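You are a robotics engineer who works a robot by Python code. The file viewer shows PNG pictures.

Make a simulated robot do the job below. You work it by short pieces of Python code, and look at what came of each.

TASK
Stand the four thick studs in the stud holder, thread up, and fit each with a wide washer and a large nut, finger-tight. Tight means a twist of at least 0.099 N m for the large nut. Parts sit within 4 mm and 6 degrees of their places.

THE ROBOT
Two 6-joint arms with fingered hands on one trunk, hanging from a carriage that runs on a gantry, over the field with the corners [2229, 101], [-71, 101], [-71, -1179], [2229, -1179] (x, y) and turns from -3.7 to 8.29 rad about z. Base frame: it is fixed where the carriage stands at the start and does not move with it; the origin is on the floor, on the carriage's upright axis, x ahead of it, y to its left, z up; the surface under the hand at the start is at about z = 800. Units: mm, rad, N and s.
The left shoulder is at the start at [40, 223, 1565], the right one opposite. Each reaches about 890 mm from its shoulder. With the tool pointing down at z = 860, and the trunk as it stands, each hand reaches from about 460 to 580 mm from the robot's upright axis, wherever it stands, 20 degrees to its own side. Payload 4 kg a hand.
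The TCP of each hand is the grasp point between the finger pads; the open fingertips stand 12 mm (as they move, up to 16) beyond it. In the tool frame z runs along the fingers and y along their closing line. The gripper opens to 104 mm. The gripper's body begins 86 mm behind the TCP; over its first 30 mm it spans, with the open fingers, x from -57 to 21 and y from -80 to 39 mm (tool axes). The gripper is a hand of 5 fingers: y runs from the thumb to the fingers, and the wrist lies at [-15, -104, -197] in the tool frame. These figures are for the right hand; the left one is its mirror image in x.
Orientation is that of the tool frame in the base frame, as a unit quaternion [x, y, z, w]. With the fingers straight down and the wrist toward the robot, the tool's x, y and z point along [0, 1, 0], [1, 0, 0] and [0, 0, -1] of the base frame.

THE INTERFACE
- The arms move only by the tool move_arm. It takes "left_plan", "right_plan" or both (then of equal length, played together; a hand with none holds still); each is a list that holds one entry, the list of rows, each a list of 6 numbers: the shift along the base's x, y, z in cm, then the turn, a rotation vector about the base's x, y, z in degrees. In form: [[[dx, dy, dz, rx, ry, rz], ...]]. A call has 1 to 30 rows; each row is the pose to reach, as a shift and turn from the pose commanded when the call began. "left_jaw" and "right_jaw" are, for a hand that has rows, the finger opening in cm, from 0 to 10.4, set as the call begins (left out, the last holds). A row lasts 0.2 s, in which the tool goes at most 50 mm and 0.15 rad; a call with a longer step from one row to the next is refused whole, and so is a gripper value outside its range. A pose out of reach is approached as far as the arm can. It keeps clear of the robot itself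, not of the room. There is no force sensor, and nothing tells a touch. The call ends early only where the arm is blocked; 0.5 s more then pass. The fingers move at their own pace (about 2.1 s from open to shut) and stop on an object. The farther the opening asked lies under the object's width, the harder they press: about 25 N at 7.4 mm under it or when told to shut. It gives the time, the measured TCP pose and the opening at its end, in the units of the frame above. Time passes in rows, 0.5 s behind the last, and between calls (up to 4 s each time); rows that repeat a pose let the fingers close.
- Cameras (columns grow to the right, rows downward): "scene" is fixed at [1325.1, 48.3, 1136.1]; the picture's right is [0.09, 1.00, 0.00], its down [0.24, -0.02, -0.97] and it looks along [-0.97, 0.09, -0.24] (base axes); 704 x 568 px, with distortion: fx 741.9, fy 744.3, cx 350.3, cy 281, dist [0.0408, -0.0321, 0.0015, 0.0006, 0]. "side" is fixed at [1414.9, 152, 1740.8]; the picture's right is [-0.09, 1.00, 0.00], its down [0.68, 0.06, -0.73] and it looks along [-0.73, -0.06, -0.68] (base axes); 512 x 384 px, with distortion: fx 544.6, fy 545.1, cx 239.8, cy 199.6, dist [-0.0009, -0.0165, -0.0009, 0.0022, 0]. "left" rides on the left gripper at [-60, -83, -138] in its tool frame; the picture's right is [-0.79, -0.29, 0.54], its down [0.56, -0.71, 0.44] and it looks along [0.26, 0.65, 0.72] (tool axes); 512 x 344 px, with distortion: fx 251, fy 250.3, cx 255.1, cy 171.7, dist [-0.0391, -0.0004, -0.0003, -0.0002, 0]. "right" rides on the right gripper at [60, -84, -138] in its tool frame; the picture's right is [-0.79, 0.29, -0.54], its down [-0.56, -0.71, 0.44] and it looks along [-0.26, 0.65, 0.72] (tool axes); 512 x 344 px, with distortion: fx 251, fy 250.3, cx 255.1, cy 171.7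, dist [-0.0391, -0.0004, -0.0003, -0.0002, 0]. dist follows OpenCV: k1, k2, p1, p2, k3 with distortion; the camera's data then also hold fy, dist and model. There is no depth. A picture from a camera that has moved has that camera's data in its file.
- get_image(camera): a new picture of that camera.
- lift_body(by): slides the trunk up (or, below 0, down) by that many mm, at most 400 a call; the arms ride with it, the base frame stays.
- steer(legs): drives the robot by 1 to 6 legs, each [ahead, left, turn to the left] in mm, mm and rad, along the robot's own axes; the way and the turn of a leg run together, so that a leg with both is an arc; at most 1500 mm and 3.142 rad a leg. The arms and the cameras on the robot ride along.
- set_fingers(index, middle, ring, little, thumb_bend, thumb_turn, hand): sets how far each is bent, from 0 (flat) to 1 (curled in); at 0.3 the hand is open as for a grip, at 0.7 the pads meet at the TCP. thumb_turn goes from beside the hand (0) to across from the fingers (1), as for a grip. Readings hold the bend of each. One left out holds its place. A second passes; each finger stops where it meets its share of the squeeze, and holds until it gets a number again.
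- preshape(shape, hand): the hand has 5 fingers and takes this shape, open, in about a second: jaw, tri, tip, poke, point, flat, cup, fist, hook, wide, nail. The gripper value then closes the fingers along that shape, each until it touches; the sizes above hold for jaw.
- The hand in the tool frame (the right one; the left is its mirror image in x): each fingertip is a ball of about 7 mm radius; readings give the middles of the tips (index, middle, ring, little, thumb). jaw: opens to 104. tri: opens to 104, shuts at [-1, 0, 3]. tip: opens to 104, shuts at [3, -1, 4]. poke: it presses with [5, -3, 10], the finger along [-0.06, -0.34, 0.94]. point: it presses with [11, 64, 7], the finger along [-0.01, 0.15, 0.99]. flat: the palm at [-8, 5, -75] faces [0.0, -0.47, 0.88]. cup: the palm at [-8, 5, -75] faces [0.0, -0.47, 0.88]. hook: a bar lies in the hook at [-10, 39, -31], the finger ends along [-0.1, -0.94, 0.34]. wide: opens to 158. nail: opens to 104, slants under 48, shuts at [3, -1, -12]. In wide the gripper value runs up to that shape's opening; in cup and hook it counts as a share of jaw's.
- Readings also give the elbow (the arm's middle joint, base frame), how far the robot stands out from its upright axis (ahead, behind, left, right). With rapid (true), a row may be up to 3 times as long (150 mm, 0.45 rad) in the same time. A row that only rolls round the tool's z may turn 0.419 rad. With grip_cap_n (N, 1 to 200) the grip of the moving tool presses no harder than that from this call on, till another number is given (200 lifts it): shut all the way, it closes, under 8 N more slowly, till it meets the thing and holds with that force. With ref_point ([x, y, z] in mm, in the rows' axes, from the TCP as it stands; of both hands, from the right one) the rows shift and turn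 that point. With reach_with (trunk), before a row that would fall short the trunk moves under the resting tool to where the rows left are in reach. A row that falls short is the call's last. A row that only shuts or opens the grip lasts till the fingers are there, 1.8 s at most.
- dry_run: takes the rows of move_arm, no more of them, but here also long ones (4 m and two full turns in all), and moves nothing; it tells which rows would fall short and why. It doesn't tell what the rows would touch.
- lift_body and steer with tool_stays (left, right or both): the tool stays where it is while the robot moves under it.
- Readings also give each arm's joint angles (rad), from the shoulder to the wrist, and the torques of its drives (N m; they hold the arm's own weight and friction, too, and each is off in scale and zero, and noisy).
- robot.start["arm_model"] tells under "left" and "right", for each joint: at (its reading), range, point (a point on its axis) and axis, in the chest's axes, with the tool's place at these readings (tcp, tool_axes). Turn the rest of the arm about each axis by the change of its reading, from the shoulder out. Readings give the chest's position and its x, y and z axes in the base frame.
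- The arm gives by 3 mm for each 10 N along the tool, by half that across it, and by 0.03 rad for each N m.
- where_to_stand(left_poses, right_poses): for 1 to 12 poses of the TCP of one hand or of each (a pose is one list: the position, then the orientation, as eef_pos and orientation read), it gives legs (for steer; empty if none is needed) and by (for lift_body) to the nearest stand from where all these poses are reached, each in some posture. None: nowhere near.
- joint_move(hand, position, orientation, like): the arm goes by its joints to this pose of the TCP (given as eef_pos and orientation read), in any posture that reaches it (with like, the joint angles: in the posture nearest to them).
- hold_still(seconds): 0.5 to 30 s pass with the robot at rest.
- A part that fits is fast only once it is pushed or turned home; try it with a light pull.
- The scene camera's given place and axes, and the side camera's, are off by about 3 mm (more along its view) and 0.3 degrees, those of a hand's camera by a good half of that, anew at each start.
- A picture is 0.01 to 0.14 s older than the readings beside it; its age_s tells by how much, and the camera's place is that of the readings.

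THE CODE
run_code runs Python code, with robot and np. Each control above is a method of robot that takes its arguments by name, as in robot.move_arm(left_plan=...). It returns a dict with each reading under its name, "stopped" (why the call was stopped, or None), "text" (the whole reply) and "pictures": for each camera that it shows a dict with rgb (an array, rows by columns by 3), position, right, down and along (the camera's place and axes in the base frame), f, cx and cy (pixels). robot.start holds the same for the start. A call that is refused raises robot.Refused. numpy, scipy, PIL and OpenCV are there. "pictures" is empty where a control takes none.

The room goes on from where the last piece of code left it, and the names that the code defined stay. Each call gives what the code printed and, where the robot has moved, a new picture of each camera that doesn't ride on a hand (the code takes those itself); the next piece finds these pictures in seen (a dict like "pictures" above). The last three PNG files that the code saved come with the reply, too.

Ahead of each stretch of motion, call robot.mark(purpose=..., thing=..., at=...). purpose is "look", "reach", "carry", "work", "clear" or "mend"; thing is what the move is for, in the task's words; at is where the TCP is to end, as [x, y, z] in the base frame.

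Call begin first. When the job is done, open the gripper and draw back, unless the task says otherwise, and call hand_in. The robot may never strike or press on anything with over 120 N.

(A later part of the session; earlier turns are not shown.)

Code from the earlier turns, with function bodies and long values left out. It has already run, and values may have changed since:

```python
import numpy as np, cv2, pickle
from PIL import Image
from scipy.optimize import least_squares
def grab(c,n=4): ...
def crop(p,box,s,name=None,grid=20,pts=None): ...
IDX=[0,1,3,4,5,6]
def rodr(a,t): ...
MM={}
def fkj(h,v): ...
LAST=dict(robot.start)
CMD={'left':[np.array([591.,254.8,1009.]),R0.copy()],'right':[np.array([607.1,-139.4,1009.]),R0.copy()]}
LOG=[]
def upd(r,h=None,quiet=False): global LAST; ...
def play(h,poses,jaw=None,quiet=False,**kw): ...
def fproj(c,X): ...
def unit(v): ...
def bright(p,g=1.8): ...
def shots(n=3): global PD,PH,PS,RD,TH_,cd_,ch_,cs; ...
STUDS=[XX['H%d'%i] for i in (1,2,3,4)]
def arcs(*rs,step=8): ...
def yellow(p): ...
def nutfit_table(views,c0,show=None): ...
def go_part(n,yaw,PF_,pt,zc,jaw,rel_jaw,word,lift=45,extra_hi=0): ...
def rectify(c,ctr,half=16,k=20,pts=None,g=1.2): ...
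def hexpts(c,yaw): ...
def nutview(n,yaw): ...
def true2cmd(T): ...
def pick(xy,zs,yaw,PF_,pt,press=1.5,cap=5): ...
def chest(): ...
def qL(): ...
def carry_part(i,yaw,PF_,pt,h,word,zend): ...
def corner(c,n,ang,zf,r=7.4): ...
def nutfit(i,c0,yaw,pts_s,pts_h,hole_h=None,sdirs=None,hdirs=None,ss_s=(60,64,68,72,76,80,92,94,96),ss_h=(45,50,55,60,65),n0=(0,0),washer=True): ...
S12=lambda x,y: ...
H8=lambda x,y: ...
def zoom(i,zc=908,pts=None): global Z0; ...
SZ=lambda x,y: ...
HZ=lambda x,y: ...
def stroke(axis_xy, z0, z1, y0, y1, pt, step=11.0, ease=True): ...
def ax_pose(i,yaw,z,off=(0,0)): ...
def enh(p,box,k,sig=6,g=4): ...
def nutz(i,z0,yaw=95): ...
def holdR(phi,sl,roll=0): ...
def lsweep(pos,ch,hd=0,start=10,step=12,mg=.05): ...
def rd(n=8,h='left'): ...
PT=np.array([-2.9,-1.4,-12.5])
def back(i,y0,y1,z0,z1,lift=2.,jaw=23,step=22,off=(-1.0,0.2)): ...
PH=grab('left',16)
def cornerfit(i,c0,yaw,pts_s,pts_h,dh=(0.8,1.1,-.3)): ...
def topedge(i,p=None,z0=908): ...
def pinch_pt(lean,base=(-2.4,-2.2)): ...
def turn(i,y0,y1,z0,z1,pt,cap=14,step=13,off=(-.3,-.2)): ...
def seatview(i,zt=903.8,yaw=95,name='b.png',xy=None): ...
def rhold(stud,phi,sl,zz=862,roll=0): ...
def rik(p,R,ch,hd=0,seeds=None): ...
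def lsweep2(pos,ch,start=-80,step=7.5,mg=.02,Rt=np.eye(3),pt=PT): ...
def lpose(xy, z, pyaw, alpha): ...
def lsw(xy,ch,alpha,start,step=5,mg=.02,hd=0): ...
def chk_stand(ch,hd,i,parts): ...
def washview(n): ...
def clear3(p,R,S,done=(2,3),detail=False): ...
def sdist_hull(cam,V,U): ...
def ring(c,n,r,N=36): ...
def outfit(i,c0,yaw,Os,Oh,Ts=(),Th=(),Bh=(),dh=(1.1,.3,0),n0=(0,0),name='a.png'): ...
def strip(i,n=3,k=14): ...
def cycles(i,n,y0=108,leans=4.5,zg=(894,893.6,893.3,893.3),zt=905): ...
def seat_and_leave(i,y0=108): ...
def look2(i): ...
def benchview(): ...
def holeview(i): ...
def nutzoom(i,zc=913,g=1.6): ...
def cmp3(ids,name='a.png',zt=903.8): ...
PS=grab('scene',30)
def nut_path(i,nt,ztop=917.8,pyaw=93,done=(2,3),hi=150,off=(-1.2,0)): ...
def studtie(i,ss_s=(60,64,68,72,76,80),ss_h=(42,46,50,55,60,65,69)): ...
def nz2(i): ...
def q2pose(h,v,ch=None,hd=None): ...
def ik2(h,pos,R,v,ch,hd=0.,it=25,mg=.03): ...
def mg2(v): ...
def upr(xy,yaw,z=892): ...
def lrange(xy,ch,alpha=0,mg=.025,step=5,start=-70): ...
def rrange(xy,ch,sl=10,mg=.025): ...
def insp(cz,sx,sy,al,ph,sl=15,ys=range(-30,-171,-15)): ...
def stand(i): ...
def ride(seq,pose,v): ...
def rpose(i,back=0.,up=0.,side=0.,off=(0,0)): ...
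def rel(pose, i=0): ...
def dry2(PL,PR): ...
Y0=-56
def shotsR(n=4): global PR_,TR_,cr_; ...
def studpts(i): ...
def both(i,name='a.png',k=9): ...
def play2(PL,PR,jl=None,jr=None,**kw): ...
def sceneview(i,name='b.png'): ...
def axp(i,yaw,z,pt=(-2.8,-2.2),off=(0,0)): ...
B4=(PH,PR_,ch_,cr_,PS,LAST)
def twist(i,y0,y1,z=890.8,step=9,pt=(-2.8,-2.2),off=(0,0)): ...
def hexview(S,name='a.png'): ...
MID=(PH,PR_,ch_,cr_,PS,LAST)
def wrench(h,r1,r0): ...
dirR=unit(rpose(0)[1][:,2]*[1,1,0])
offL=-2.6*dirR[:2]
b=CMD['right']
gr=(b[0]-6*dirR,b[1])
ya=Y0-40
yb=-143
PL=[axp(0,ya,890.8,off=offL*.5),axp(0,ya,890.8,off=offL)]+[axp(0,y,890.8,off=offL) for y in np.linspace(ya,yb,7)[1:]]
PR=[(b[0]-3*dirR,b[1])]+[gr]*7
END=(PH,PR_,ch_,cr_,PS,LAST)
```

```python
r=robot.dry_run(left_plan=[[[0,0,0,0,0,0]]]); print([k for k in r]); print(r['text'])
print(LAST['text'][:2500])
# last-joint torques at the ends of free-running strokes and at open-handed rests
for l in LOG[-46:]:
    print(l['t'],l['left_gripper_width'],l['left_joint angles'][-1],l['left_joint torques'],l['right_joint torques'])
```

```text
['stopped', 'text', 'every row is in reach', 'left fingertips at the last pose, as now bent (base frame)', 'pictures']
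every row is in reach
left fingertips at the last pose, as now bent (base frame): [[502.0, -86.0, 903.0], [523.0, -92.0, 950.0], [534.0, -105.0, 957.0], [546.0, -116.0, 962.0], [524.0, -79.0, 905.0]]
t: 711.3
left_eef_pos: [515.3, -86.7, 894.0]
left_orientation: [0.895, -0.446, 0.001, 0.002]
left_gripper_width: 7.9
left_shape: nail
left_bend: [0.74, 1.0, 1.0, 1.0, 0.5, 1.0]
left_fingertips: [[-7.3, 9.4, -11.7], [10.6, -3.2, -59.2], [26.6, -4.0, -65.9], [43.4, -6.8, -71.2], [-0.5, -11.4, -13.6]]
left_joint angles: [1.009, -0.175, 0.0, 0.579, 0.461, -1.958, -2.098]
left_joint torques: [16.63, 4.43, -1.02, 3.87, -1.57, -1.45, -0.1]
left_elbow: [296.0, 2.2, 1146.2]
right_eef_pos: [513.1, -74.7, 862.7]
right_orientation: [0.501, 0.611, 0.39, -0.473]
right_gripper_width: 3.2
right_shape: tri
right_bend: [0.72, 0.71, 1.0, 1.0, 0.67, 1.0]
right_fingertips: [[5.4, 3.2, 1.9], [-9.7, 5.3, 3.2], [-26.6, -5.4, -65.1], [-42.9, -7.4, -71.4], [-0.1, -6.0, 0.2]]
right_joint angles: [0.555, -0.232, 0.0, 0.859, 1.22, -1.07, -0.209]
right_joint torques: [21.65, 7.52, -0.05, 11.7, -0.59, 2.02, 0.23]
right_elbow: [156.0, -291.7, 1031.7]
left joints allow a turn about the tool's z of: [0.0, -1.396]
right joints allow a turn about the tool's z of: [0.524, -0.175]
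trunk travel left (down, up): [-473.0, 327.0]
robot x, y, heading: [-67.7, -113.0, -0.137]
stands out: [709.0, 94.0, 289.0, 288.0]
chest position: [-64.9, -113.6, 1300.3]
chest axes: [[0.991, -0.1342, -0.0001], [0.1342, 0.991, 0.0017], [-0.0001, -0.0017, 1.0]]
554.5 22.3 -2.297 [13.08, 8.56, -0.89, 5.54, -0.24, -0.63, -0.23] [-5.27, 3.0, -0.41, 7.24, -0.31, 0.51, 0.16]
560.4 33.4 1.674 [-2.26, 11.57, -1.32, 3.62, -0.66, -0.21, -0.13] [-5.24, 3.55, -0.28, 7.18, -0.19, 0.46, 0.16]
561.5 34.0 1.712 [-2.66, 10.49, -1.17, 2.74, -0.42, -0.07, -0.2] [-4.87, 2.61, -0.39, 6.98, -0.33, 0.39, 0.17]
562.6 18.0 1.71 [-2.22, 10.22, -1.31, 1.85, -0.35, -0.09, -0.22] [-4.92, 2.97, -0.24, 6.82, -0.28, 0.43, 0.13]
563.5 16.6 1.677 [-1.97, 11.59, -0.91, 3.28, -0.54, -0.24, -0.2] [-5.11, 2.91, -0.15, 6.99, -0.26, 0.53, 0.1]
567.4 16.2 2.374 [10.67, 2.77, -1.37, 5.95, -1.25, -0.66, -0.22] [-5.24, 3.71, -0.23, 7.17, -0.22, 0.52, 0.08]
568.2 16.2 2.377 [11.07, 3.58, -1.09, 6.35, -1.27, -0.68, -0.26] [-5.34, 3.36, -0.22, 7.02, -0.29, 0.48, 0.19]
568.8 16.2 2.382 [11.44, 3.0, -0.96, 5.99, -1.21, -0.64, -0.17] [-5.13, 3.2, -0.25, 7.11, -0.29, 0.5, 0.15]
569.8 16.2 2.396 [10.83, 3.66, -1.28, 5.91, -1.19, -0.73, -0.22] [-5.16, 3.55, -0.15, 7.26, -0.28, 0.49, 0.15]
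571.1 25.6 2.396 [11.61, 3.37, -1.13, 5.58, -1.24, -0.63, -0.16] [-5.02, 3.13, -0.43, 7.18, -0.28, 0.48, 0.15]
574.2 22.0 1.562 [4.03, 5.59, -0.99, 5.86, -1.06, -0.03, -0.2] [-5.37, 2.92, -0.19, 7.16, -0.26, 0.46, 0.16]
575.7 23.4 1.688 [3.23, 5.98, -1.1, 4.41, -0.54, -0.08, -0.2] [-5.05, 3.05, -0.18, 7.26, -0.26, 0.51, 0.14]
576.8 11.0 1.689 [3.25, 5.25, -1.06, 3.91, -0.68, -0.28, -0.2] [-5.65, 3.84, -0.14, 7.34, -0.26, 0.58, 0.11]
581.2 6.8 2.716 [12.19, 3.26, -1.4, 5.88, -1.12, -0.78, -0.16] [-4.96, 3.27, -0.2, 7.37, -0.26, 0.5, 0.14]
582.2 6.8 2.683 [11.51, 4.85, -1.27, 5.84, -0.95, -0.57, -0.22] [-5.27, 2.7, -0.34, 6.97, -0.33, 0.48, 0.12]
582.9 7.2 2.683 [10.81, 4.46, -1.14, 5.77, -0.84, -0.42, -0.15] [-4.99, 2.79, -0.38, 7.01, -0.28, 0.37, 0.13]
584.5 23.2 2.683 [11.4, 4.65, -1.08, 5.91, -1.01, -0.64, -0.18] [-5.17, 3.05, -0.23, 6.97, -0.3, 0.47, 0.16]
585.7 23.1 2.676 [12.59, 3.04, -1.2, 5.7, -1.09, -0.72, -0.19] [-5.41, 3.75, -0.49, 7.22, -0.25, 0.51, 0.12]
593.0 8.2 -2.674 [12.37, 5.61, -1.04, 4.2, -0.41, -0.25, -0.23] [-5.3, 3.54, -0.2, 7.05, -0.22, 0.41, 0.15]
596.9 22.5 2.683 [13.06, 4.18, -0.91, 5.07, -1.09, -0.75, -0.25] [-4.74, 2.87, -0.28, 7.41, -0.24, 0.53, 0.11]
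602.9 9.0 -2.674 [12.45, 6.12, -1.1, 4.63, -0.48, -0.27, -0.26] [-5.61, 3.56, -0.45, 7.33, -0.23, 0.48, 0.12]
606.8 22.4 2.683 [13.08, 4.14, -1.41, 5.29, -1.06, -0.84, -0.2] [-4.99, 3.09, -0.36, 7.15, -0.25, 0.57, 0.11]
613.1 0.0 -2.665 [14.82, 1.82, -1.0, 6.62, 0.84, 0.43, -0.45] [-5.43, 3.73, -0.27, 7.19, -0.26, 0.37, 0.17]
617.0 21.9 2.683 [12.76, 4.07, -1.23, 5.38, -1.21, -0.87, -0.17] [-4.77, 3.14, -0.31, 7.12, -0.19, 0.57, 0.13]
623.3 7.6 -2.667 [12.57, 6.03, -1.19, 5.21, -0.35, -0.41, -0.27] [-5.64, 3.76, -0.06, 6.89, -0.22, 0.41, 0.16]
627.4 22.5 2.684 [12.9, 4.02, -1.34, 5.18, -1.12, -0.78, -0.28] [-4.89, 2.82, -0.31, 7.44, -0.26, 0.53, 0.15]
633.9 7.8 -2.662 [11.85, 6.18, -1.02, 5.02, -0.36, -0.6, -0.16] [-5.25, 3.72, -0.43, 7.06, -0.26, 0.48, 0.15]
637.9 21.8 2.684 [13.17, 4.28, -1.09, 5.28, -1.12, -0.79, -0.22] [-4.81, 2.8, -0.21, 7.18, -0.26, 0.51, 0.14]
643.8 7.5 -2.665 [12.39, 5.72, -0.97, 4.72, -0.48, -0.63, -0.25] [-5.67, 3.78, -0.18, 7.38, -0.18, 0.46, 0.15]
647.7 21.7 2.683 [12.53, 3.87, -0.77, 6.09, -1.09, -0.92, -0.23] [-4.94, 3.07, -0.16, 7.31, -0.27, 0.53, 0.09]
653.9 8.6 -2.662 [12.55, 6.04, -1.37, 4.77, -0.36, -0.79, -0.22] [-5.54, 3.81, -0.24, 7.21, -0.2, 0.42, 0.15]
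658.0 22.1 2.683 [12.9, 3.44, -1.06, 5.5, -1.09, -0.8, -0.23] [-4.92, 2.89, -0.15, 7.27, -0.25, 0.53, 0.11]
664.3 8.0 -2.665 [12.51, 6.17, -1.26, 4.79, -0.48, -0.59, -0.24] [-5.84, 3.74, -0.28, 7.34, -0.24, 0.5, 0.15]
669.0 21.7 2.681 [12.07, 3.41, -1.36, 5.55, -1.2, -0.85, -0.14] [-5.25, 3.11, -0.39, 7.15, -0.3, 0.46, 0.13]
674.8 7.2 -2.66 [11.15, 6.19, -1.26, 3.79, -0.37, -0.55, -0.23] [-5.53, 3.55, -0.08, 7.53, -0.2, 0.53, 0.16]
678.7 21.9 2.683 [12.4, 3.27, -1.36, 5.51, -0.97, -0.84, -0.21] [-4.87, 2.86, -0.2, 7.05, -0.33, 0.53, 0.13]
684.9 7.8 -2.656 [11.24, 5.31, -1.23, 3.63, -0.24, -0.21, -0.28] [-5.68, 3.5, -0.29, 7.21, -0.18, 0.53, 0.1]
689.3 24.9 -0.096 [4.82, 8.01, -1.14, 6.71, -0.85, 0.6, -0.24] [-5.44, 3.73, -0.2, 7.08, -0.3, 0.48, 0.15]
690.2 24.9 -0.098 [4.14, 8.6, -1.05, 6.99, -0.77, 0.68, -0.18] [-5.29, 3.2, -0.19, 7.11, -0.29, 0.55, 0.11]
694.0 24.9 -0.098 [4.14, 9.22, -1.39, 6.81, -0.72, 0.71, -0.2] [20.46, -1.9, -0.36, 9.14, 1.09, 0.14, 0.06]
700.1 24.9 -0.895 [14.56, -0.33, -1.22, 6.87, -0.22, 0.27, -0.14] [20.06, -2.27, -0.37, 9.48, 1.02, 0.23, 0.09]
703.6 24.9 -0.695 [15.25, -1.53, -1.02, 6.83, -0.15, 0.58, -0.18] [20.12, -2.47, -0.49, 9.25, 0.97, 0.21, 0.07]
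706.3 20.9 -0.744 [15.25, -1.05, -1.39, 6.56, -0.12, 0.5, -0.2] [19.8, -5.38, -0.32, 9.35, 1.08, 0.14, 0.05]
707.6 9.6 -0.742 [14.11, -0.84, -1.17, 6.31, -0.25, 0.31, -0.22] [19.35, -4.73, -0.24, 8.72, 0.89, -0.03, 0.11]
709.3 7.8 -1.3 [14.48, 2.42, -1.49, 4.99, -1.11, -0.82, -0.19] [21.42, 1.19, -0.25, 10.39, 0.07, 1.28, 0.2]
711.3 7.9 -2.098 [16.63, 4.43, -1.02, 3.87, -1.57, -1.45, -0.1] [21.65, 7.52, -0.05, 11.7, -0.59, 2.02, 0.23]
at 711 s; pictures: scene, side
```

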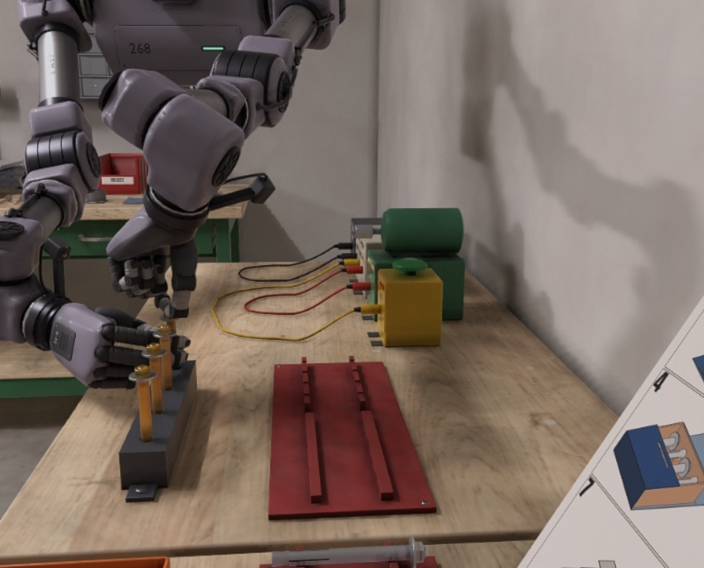

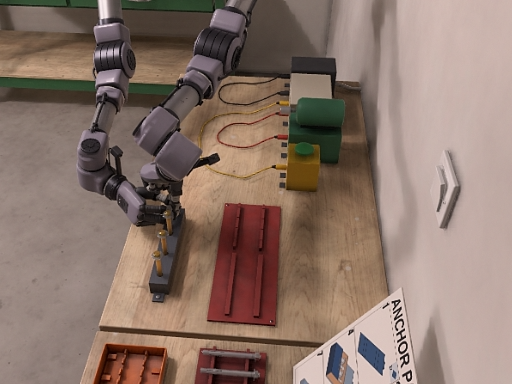

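```python
def linkR(h,v):
    Pp,ax,at,rg,tcp,T=MM[h]; R=np.eye(3); Rs=[];As=[]
    for i in range(6):
        As.append(R@ax[i]); R=R@rodr(ax[i],v[i]-at[i]); Rs.append(R)
    return Rs,As
def gfeat(h,v):
    Rs,As=linkR(h,v); F=np.zeros((6,18))
    for j in range(6):
        for k in range(j,6): F[j,3*k:3*k+3]=Rs[k].T@np.cross([0,0,1.],As[j])
    return F
def isfree(l):
    z=l['left_eef_pos'][2]; w=l['left_gripper_width']
    return z>908 or (w>20 and z>812) 
LL=[l for l in LOG if 'left_joint torques' in l]; FR=[l for l in LL if isfree(l)]; print(len(LL),len(FR))
Fs=np.array([gfeat('left',np.array(l['left_joint angles'])[IDX]) for l in FR]); Ts=np.array([np.array(l['left_joint torques'])[IDX] for l in FR])
SG=np.array([.4,.45,.35,.06,.07,.035])
def model(x,F): return (F@x[:18])*(1+x[18:24])+x[24:30]
s=least_squares(lambda x:np.r_[((model(x,Fs)-Ts)/SG).ravel(),x[:18]/30,x[18:24]/.05,x[24:30]/.5],np.zeros(30),loss='soft_l1'); GX=s.x
res=model(GX,Fs)-Ts; print('scale',GX[18:24],'off',GX[24:],'rms',res.std(0),np.median(np.abs(res),0)*1.48)
def lwrench(l,pt=np.array([-2.8,-2.2,-7.])):
    v=np.array(l['left_joint angles'])[IDX]; dt=(np.array(l['left_joint torques'])[IDX]-model(GX,gfeat('left',v)))/(1+GX[18:24])
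    p,R,J,ps=fkj('left',v); Rs,As=linkR('left',v); As=np.array(As); c=p+R@pt
    A=np.c_[np.cross(As,c-ps)/1000,As[:,2]]/SG[:,None]; x=np.linalg.lstsq(A,dt/SG,rcond=None)[0]; C=np.linalg.inv(A.T@A)
    return np.round(R.T@x[:3],1),round(x[3],3),round(np.sqrt(C[3,3]),3),np.round(A@x-dt/SG,1)
for l in LL:
    if l['t']>455 and l['left_gripper_width']<12 and l['left_eef_pos'][2]<897 and l['left_eef_pos'][2]>880: print(l['t'],l['left_gripper_width'],lwrench(l))
```

```text
224 121
scale [ 0.   -0.02 -0.02  0.02  0.02  0.  ] off [-0.07  0.46 -0.08 -0.12 -0.11 -0.2 ] rms [0.31 0.35 0.26 0.05 0.06 0.04] [0.31 0.38 0.25 0.05 0.06 0.04]
462.1 7.5 (array([-0.2, -0.5,  5.1]), np.float64(-0.118), np.float64(0.043), array([-0.5,  1.3,  0.7,  0.5, -0. , -0.1]))
471.9 8.2 (array([-0.2,  0. ,  3.7]), np.float64(0.004), np.float64(0.043), array([ 0.7,  0.4, -1.1,  0.2, -0. , -0.1]))
481.6 8.3 (array([-0.5,  0.3,  3.6]), np.float64(-0.123), np.float64(0.043), array([-0.9,  0.8,  1.4,  0.3, -0. , -0.1]))
491.4 8.1 (array([-0.7, -0.1,  4.1]), np.float64(0.014), np.float64(0.043), array([-0.1,  1.4,  0.1,  0.5, -0. , -0.1]))
501.4 8.4 (array([-0.8,  0.8,  3. ]), np.float64(-0.044), np.float64(0.043), array([-0.9,  1.7,  1.4,  0.7, -0. , -0.1]))
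511.7 8.2 (array([-0.6,  0.6,  3. ]), np.float64(0.037), np.float64(0.043), array([ 0.1,  2.3, -0.5,  0.9, -0. , -0.3]))
521.6 7.4 (array([-0.5,  0.4,  3.2]), np.float64(-0.037), np.float64(0.043), array([ 0.6,  1.2, -1.2,  0.5, -0. , -0.2]))
531.4 8.4 (array([0.2, 0.5, 3.3]), np.float64(-0.122), np.float64(0.043), array([ 0.8,  1.1, -1.4,  0.4, -0. , -0.2]))
541.5 7.0 (array([-0.5, -0.2,  4.9]), np.float64(0.046), np.float64(0.043), array([-0.5,  1.8,  0.7,  0.7, -0. , -0.2]))
551.7 7.3 (array([-0.5, -0.4,  8. ]), np.float64(-0.026), np.float64(0.043), array([-0.3,  2.5,  0.2,  1. , -0. , -0.3]))
593.0 8.2 (array([-0.1, -0.4,  4.9]), np.float64(0.014), np.float64(0.043), array([-0.7,  1.7,  0.9,  0.7, -0. , -0.2]))
602.9 9.0 (array([-0.2, -0.8,  4.3]), np.float64(-0.026), np.float64(0.043), array([-0.2,  1.1,  0.2,  0.4, -0. , -0.1]))
613.1 0.0 (array([ 6.7, -1.2,  3.6]), np.float64(0.013), np.float64(0.043), array([ 0.6,  2.3, -1.3,  0.9, -0. , -0.3]))
623.3 7.6 (array([ 0.4, -0.4,  3. ]), np.float64(-0.039), np.float64(0.043), array([ 0.4,  0.7, -0.8,  0.3, -0. , -0.1]))
633.9 7.8 (array([-0.3,  0.5,  2.9]), np.float64(0.057), np.float64(0.043), array([ 0.7,  0.6, -1.2,  0.2, -0. , -0.1]))
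643.8 7.5 (array([-0.3,  0.2,  2.5]), np.float64(-0.064), np.float64(0.043), array([-0.2,  2. ,  0.2,  0.8, -0. , -0.2]))
653.9 8.6 (array([-0.1,  0.8,  1.6]), np.float64(-0.034), np.float64(0.043), array([-0.2,  0.8,  0.2,  0.3, -0. , -0.1]))
664.3 8.0 (array([-0.3, -0. ,  2.5]), np.float64(-0.043), np.float64(0.043), array([-0.1,  1.1,  0.1,  0.4, -0. , -0.1]))
674.8 7.2 (array([-0.8,  0.9,  5. ]), np.float64(-0.03), np.float64(0.043), array([-0.5,  0.3,  0.8,  0.1,  0. , -0. ]))
684.9 7.8 (array([0. , 0.4, 6.6]), np.float64(-0.029), np.float64(0.043), array([-0.8,  1.2,  1.3,  0.5, -0. , -0.1]))
707.6 9.6 (array([-0.1, -0.4,  1.5]), np.float64(-0.01), np.float64(0.042), array([ 0.4, -0.3, -0.5, -0.1, -0.1,  0. ]))
709.3 7.8 (array([-2.9, -4.7,  4.4]), np.float64(0.03), np.float64(0.041), array([ 0.1,  1.2, -0.4,  0.4,  0. ,  0. ]))
711.3 7.9 (array([-7.8, -1.9,  6.1]), np.float64(-0.085), np.float64(0.042), array([ 0.5, -1.7, -0.9, -0.7,  0.1,  0.1]))
at 711 s; pictures: none, as the robot has not moved
```

```python
for k in range(3):
    r=upd(robot.hold_still(seconds=.5)); print(r['t'],lwrench(r),r['left_joint torques'],wrench('right',r,[l for l in LOG if l['t']==706.3][0])[0],r['right_fingertips'][0],r['right_fingertips'][4])
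```

```text
711.8 (array([-7.6, -2.3,  6.4]), np.float64(-0.039), np.float64(0.042), array([ 0.4, -1.6, -0.8, -0.6,  0.1,  0.1])) [16.64, 4.61, -0.8, 3.87, -1.64, -1.33, -0.08] [  3.  -19.1   0.1] [5.4, 3.2, 1.9] [0.8, -5.7, 0.8]
712.3 (array([-7.5, -2.3,  6.7]), np.float64(-0.092), np.float64(0.042), array([ 0.6, -2. , -1.1, -0.8,  0.1,  0.1])) [16.48, 4.7, -1.13, 3.92, -1.62, -1.32, -0.13] [  3.1 -19.    0.3] [5.4, 3.2, 1.9] [0.8, -5.7, 0.8]
712.8 (array([-7.6, -2.4,  7.2]), np.float64(-0.079), np.float64(0.042), array([ 0.7, -0.9, -1.3, -0.4,  0.1,  0.1])) [16.13, 4.37, -1.23, 3.88, -1.69, -1.29, -0.12] [  3.3 -18.8  -0. ] [5.4, 3.2, 1.9] [0.8, -5.7, 0.8]
at 713 s; pictures: scene, side
```

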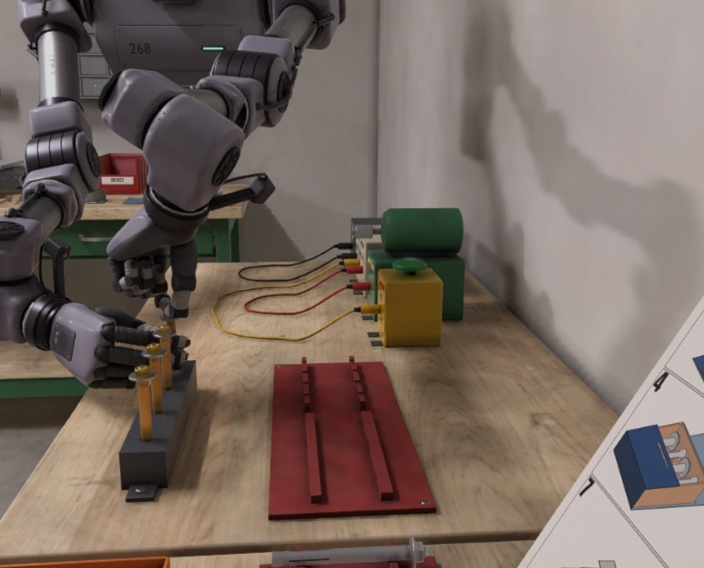

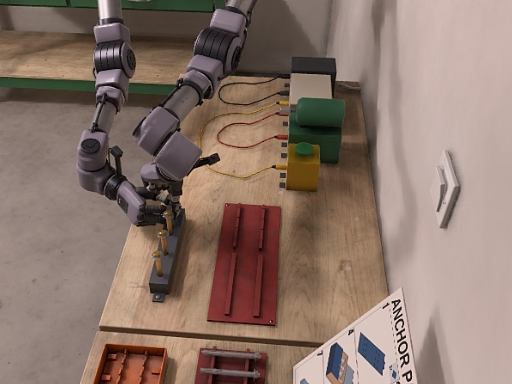

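```python
def swingback(i,ya,yb,off,z0=896,z1=893.5):
    n=int(np.ceil(abs(yb-ya)/9.5)); a=CMD['left']
    P=[(a[0]+[0,0,2],a[1]),axp(i,ya,z0,PT[:2],off)]+[axp(i,ya+(yb-ya)*k/n,z0+(z1-z0)*k/n+2*np.sin(np.pi*k/n),PT[:2] if k<n else (-2.8,-2.2),off) for k in range(1,n+1)]
    play('left',P,jaw=22)
offL=np.array([.3,-3.6])
swingback(0,-143,Y0,offL)
shots(4); shots(16); shotsR(16); both(0); print(lwrench(LAST),wrench('right',LAST,[l for l in LOG if l['t']==706.3][0])[0],TH_[0]-CMD['left'][0])
```

```text
t 715.6 left pos [517.7 -80.2 893.4] err [-0.02  4.4  -0.1 ] roterr [0.   0.   0.08] w 22.5 q [0.449, -0.218, 0.0, 1.566, 0.25, -1.55, -0.737] chest [-66.5, -111.3, 1300.0]
(array([-0.4, -0.5,  0.6]), np.float64(-0.023), np.float64(0.042), array([ 1.2,  0.9, -1.3,  0.3, -0.3,  0.1])) [  2.5 -18.   -0.4] [0.06 4.72 0.15]
at 716 s; pictures: scene, side, a.png
```

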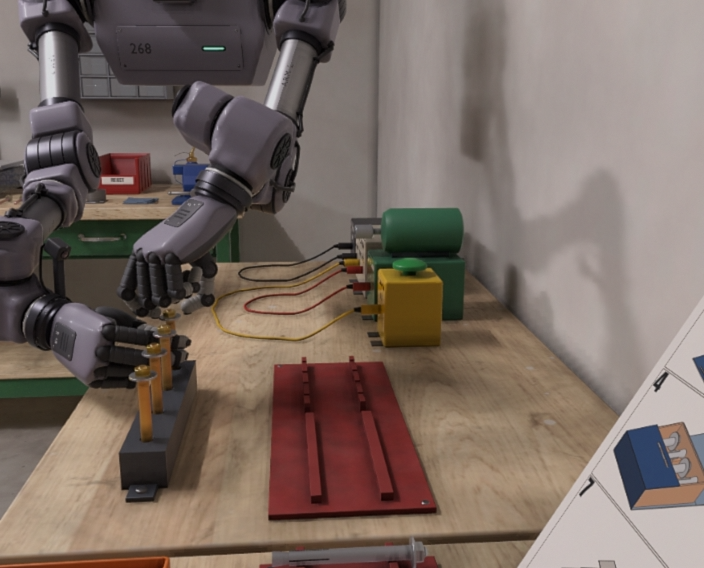

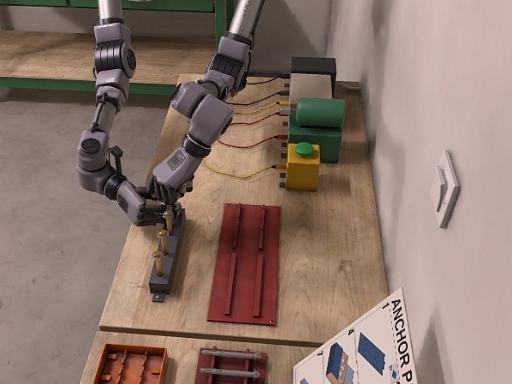

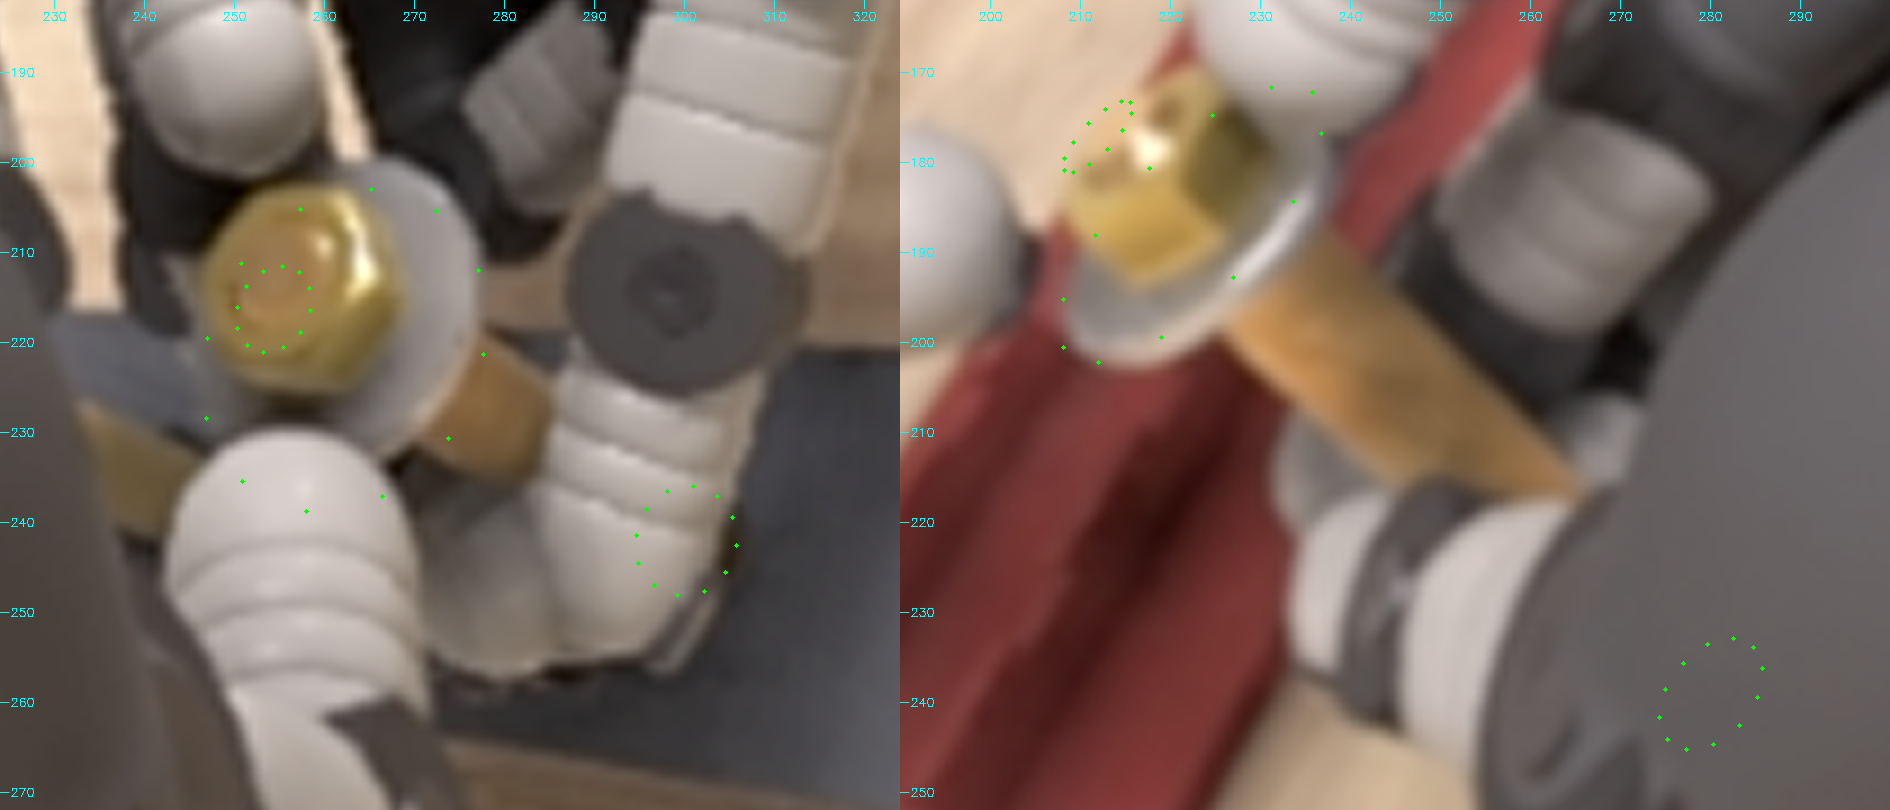

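```python
OPEN1=(PH,PR_,ch_,cr_,PS,LAST)
CMD['left'][0]=TH_[0].copy(); offL=np.array([.4,-2.6])
g=axp(0,Y0,893.2,off=offL)
play('left',[g,g,g,axp(0,Y0,891.2,off=offL)],jaw=0); print(lwrench(LAST))
shots(4); shots(12); shotsR(12); B4=(PH,PR_,ch_,cr_,PS,LAST)
twist(0,Y0,Y0-42,z=890.6,off=offL); print(lwrench(LAST))
shots(4); shots(12); shotsR(12); MID=(PH,PR_,ch_,cr_,PS,LAST); hexview([OPEN1,B4,MID])
```

```text
t 716.9 left pos [517.8 -82.4 893. ] err [-0.02  1.2   1.8 ] roterr [ 0.11  0.03 -0.06] w 13.1 q [0.449, -0.225, 0.0, 1.559, 0.243, -1.545, -0.742] chest [-66.5, -111.1, 1300.1]
(array([1.8, 1.8, 5.5]), np.float64(-0.029), np.float64(0.042), array([ 0.3,  0.7, -0.3,  0.2, -0.1,  0.1]))
t 723.3 left pos [515.7 -85.5 892.6] err [-1.03  0.41  2.  ] roterr [-0.02 -0.23  0.43] w 10.1 q [0.658, -0.134, 0.0, 1.26, 0.557, -1.817, -1.321] chest [-66.4, -111.0, 1300.0]
[-6.9, 8.9, -11.8] [-2.9, -14.6, -14.1] [5.9, 3.5, 3.0] [-10.4, 4.7, 2.4] [1.6, -5.0, 1.4] 0.4 [15.41, 0.04, -1.07, 5.13, 0.11, 0.68, -0.37] [21.63, 6.5, -0.36, 10.6, -0.41, 1.64, 0.12]
(array([2.7, 1.9, 6.8]), np.float64(-0.054), np.float64(0.04), array([ 0.7, -1.8, -0.7, -0.7, -0.1, -0. ]))
at 723 s; pictures: scene, side, a.png
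```

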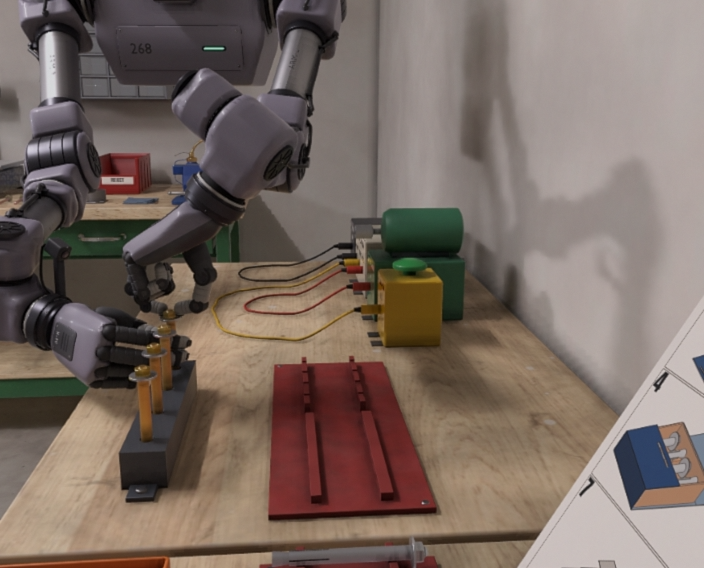

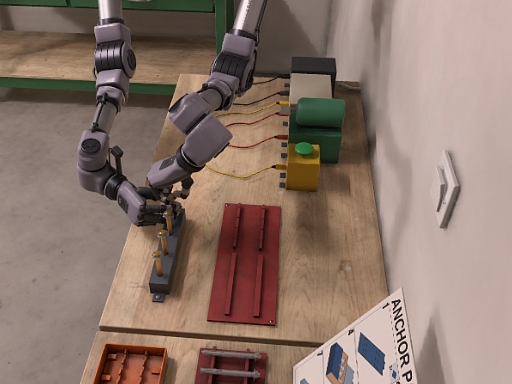

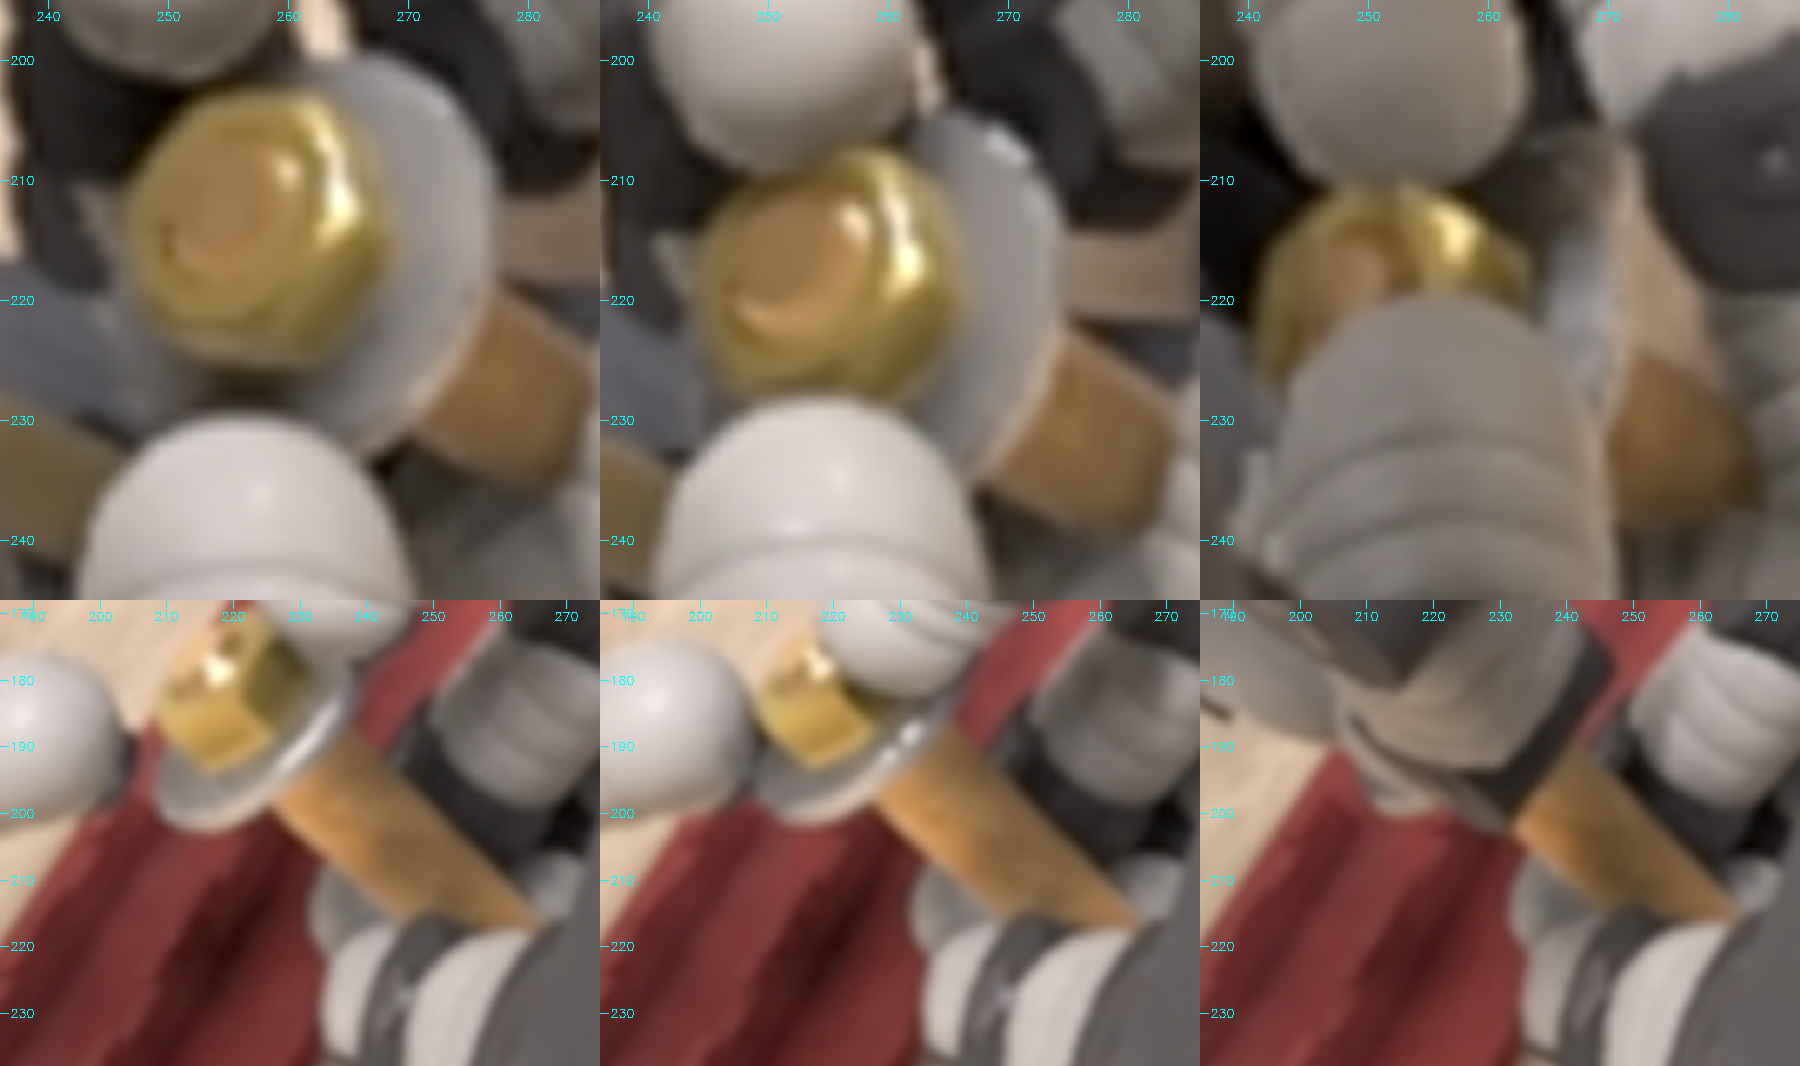

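```python
PRh=grab('right',60); PHh=grab('left',40)
def enh(p,box,k,sig=3):
    im=p['rgb'].astype(np.float32); g=im.mean(2); d=g-cv2.GaussianBlur(g,(0,0),sig); q=dict(p); q['rgb']=np.clip(128+6*d,0,255).astype(np.uint8)[...,None].repeat(3,2); return crop(q,box,k,None,10)
bx=(215,180,275,230)
Image.fromarray(np.vstack([np.hstack([crop(bright(p,1.2),bx,8,None,10) for p in (END[1],OPEN1[1],B4[1],PRh)]),np.hstack([enh(p,bx,8,1.5) for p in (END[1],OPEN1[1],B4[1],PRh)])])).save('a.png')
Image.fromarray(np.hstack([crop(bright(PRh,1.1),(120,120,330,300),5,None,20),crop(bright(PHh,1.2),(220,170,340,280),7.5,None,20)[:,:900].tolist()+[[[0,0,0]]*900]*75]).astype(np.uint8)).save('b.png')
```

```text
at 723 s; pictures: a.png, b.png
```

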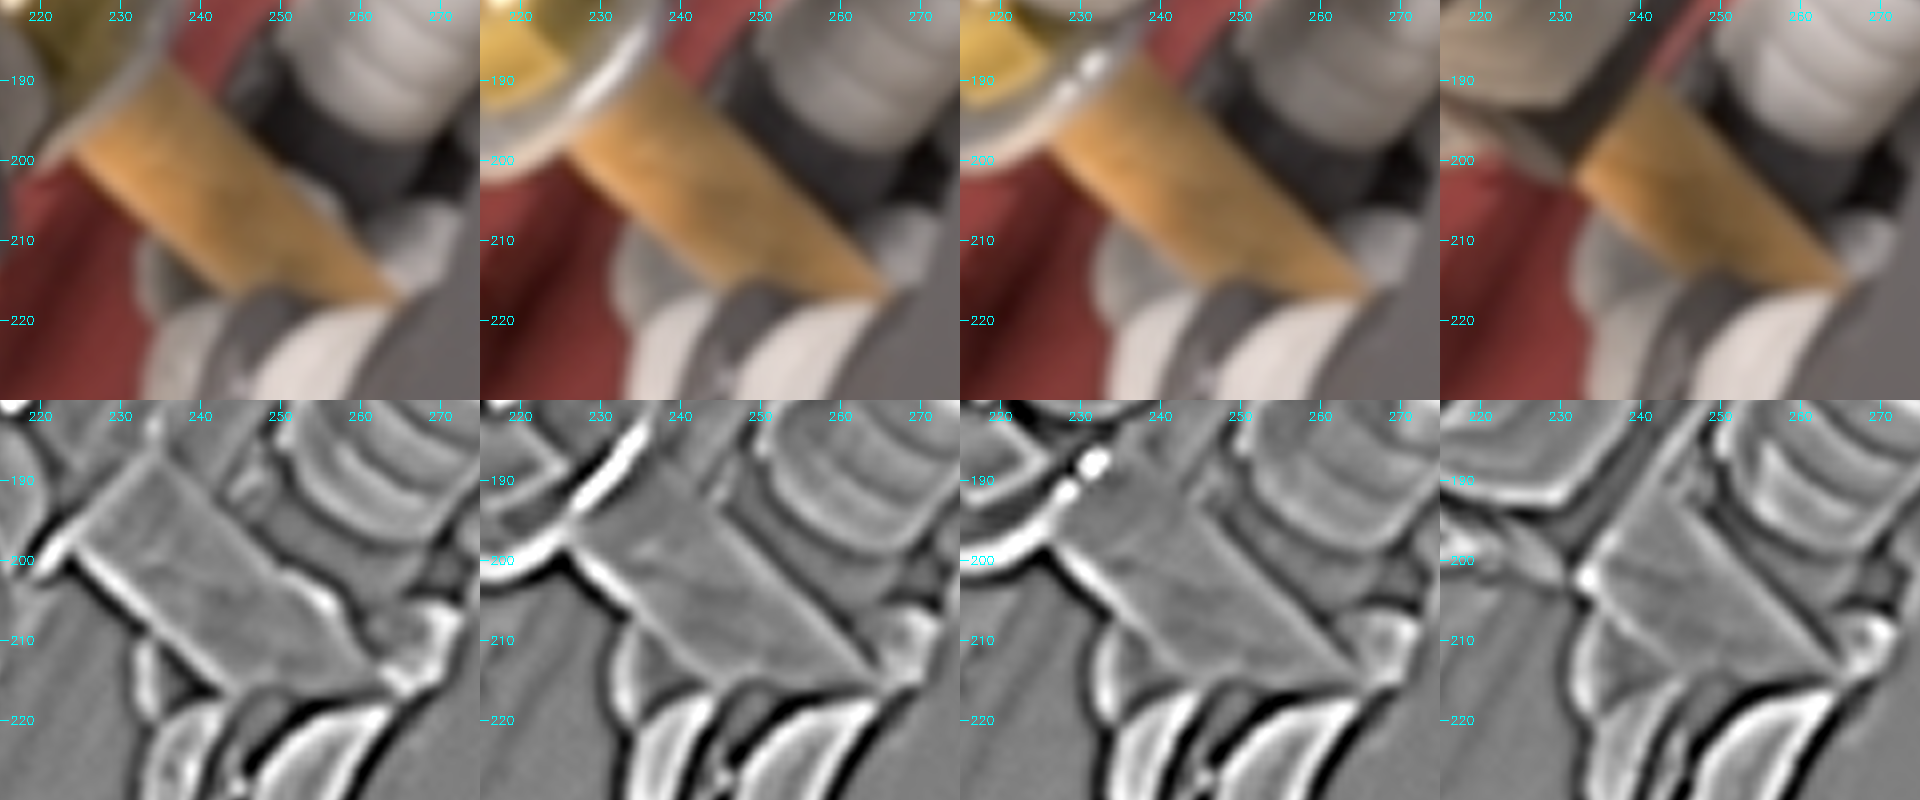

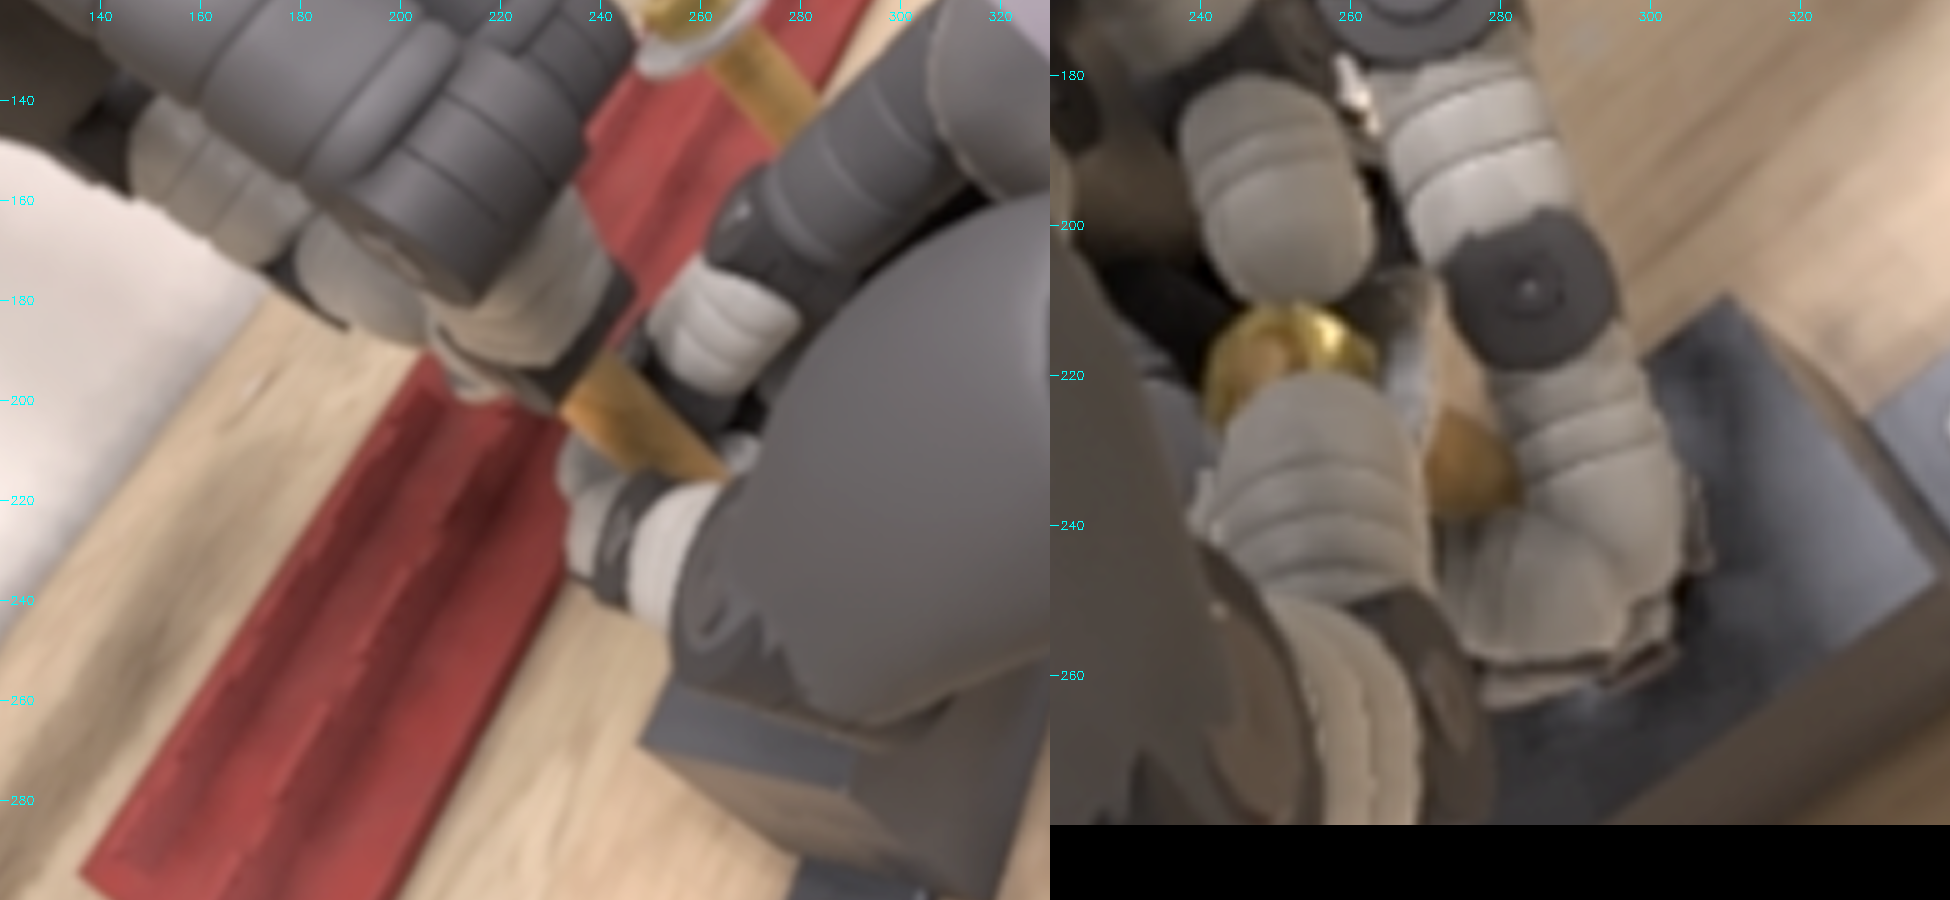

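```python
twist(0,Y0-42,-143,z=890.6,off=offL); print(lwrench(LAST))
shots(4); shots(12); shotsR(40); END2=(PH,PR_,ch_,cr_,PS,LAST); hexview([B4,MID,END2])
Image.fromarray(np.vstack([np.hstack([crop(bright(p,1.2),bx,8,None,10) for p in (END[1],B4[1],PRh,PR_)]),np.hstack([enh(p,bx,8,1.5) for p in (END[1],B4[1],PRh,PR_)])])).save('b.png')
```

```text
t 724.9 left pos [512.2 -82.4 892.5] err [-2.    4.51  1.9 ] roterr [0.46 0.15 0.13] w 7.2 q [1.002, -0.178, 0.0, 0.59, 0.452, -1.969, -2.091] chest [-67.1, -110.6, 1299.8]
[-6.3, 8.3, -11.6] [-5.1, -11.2, -14.0] [5.9, 3.5, 3.0] [-10.4, 4.7, 2.4] [-0.3, -4.8, 0.3] 0.1 [19.9, -3.84, -1.26, 6.47, 0.84, 1.85, -0.67] [20.8, 5.25, -0.24, 10.4, -0.49, 1.68, 0.08]
(array([ 9.5, -0.8,  8.2]), np.float64(-0.081), np.float64(0.042), array([ 0.7,  0.5, -1.4,  0.2,  0.1, -0. ]))
at 725 s; pictures: scene, side, a.png, b.png
```

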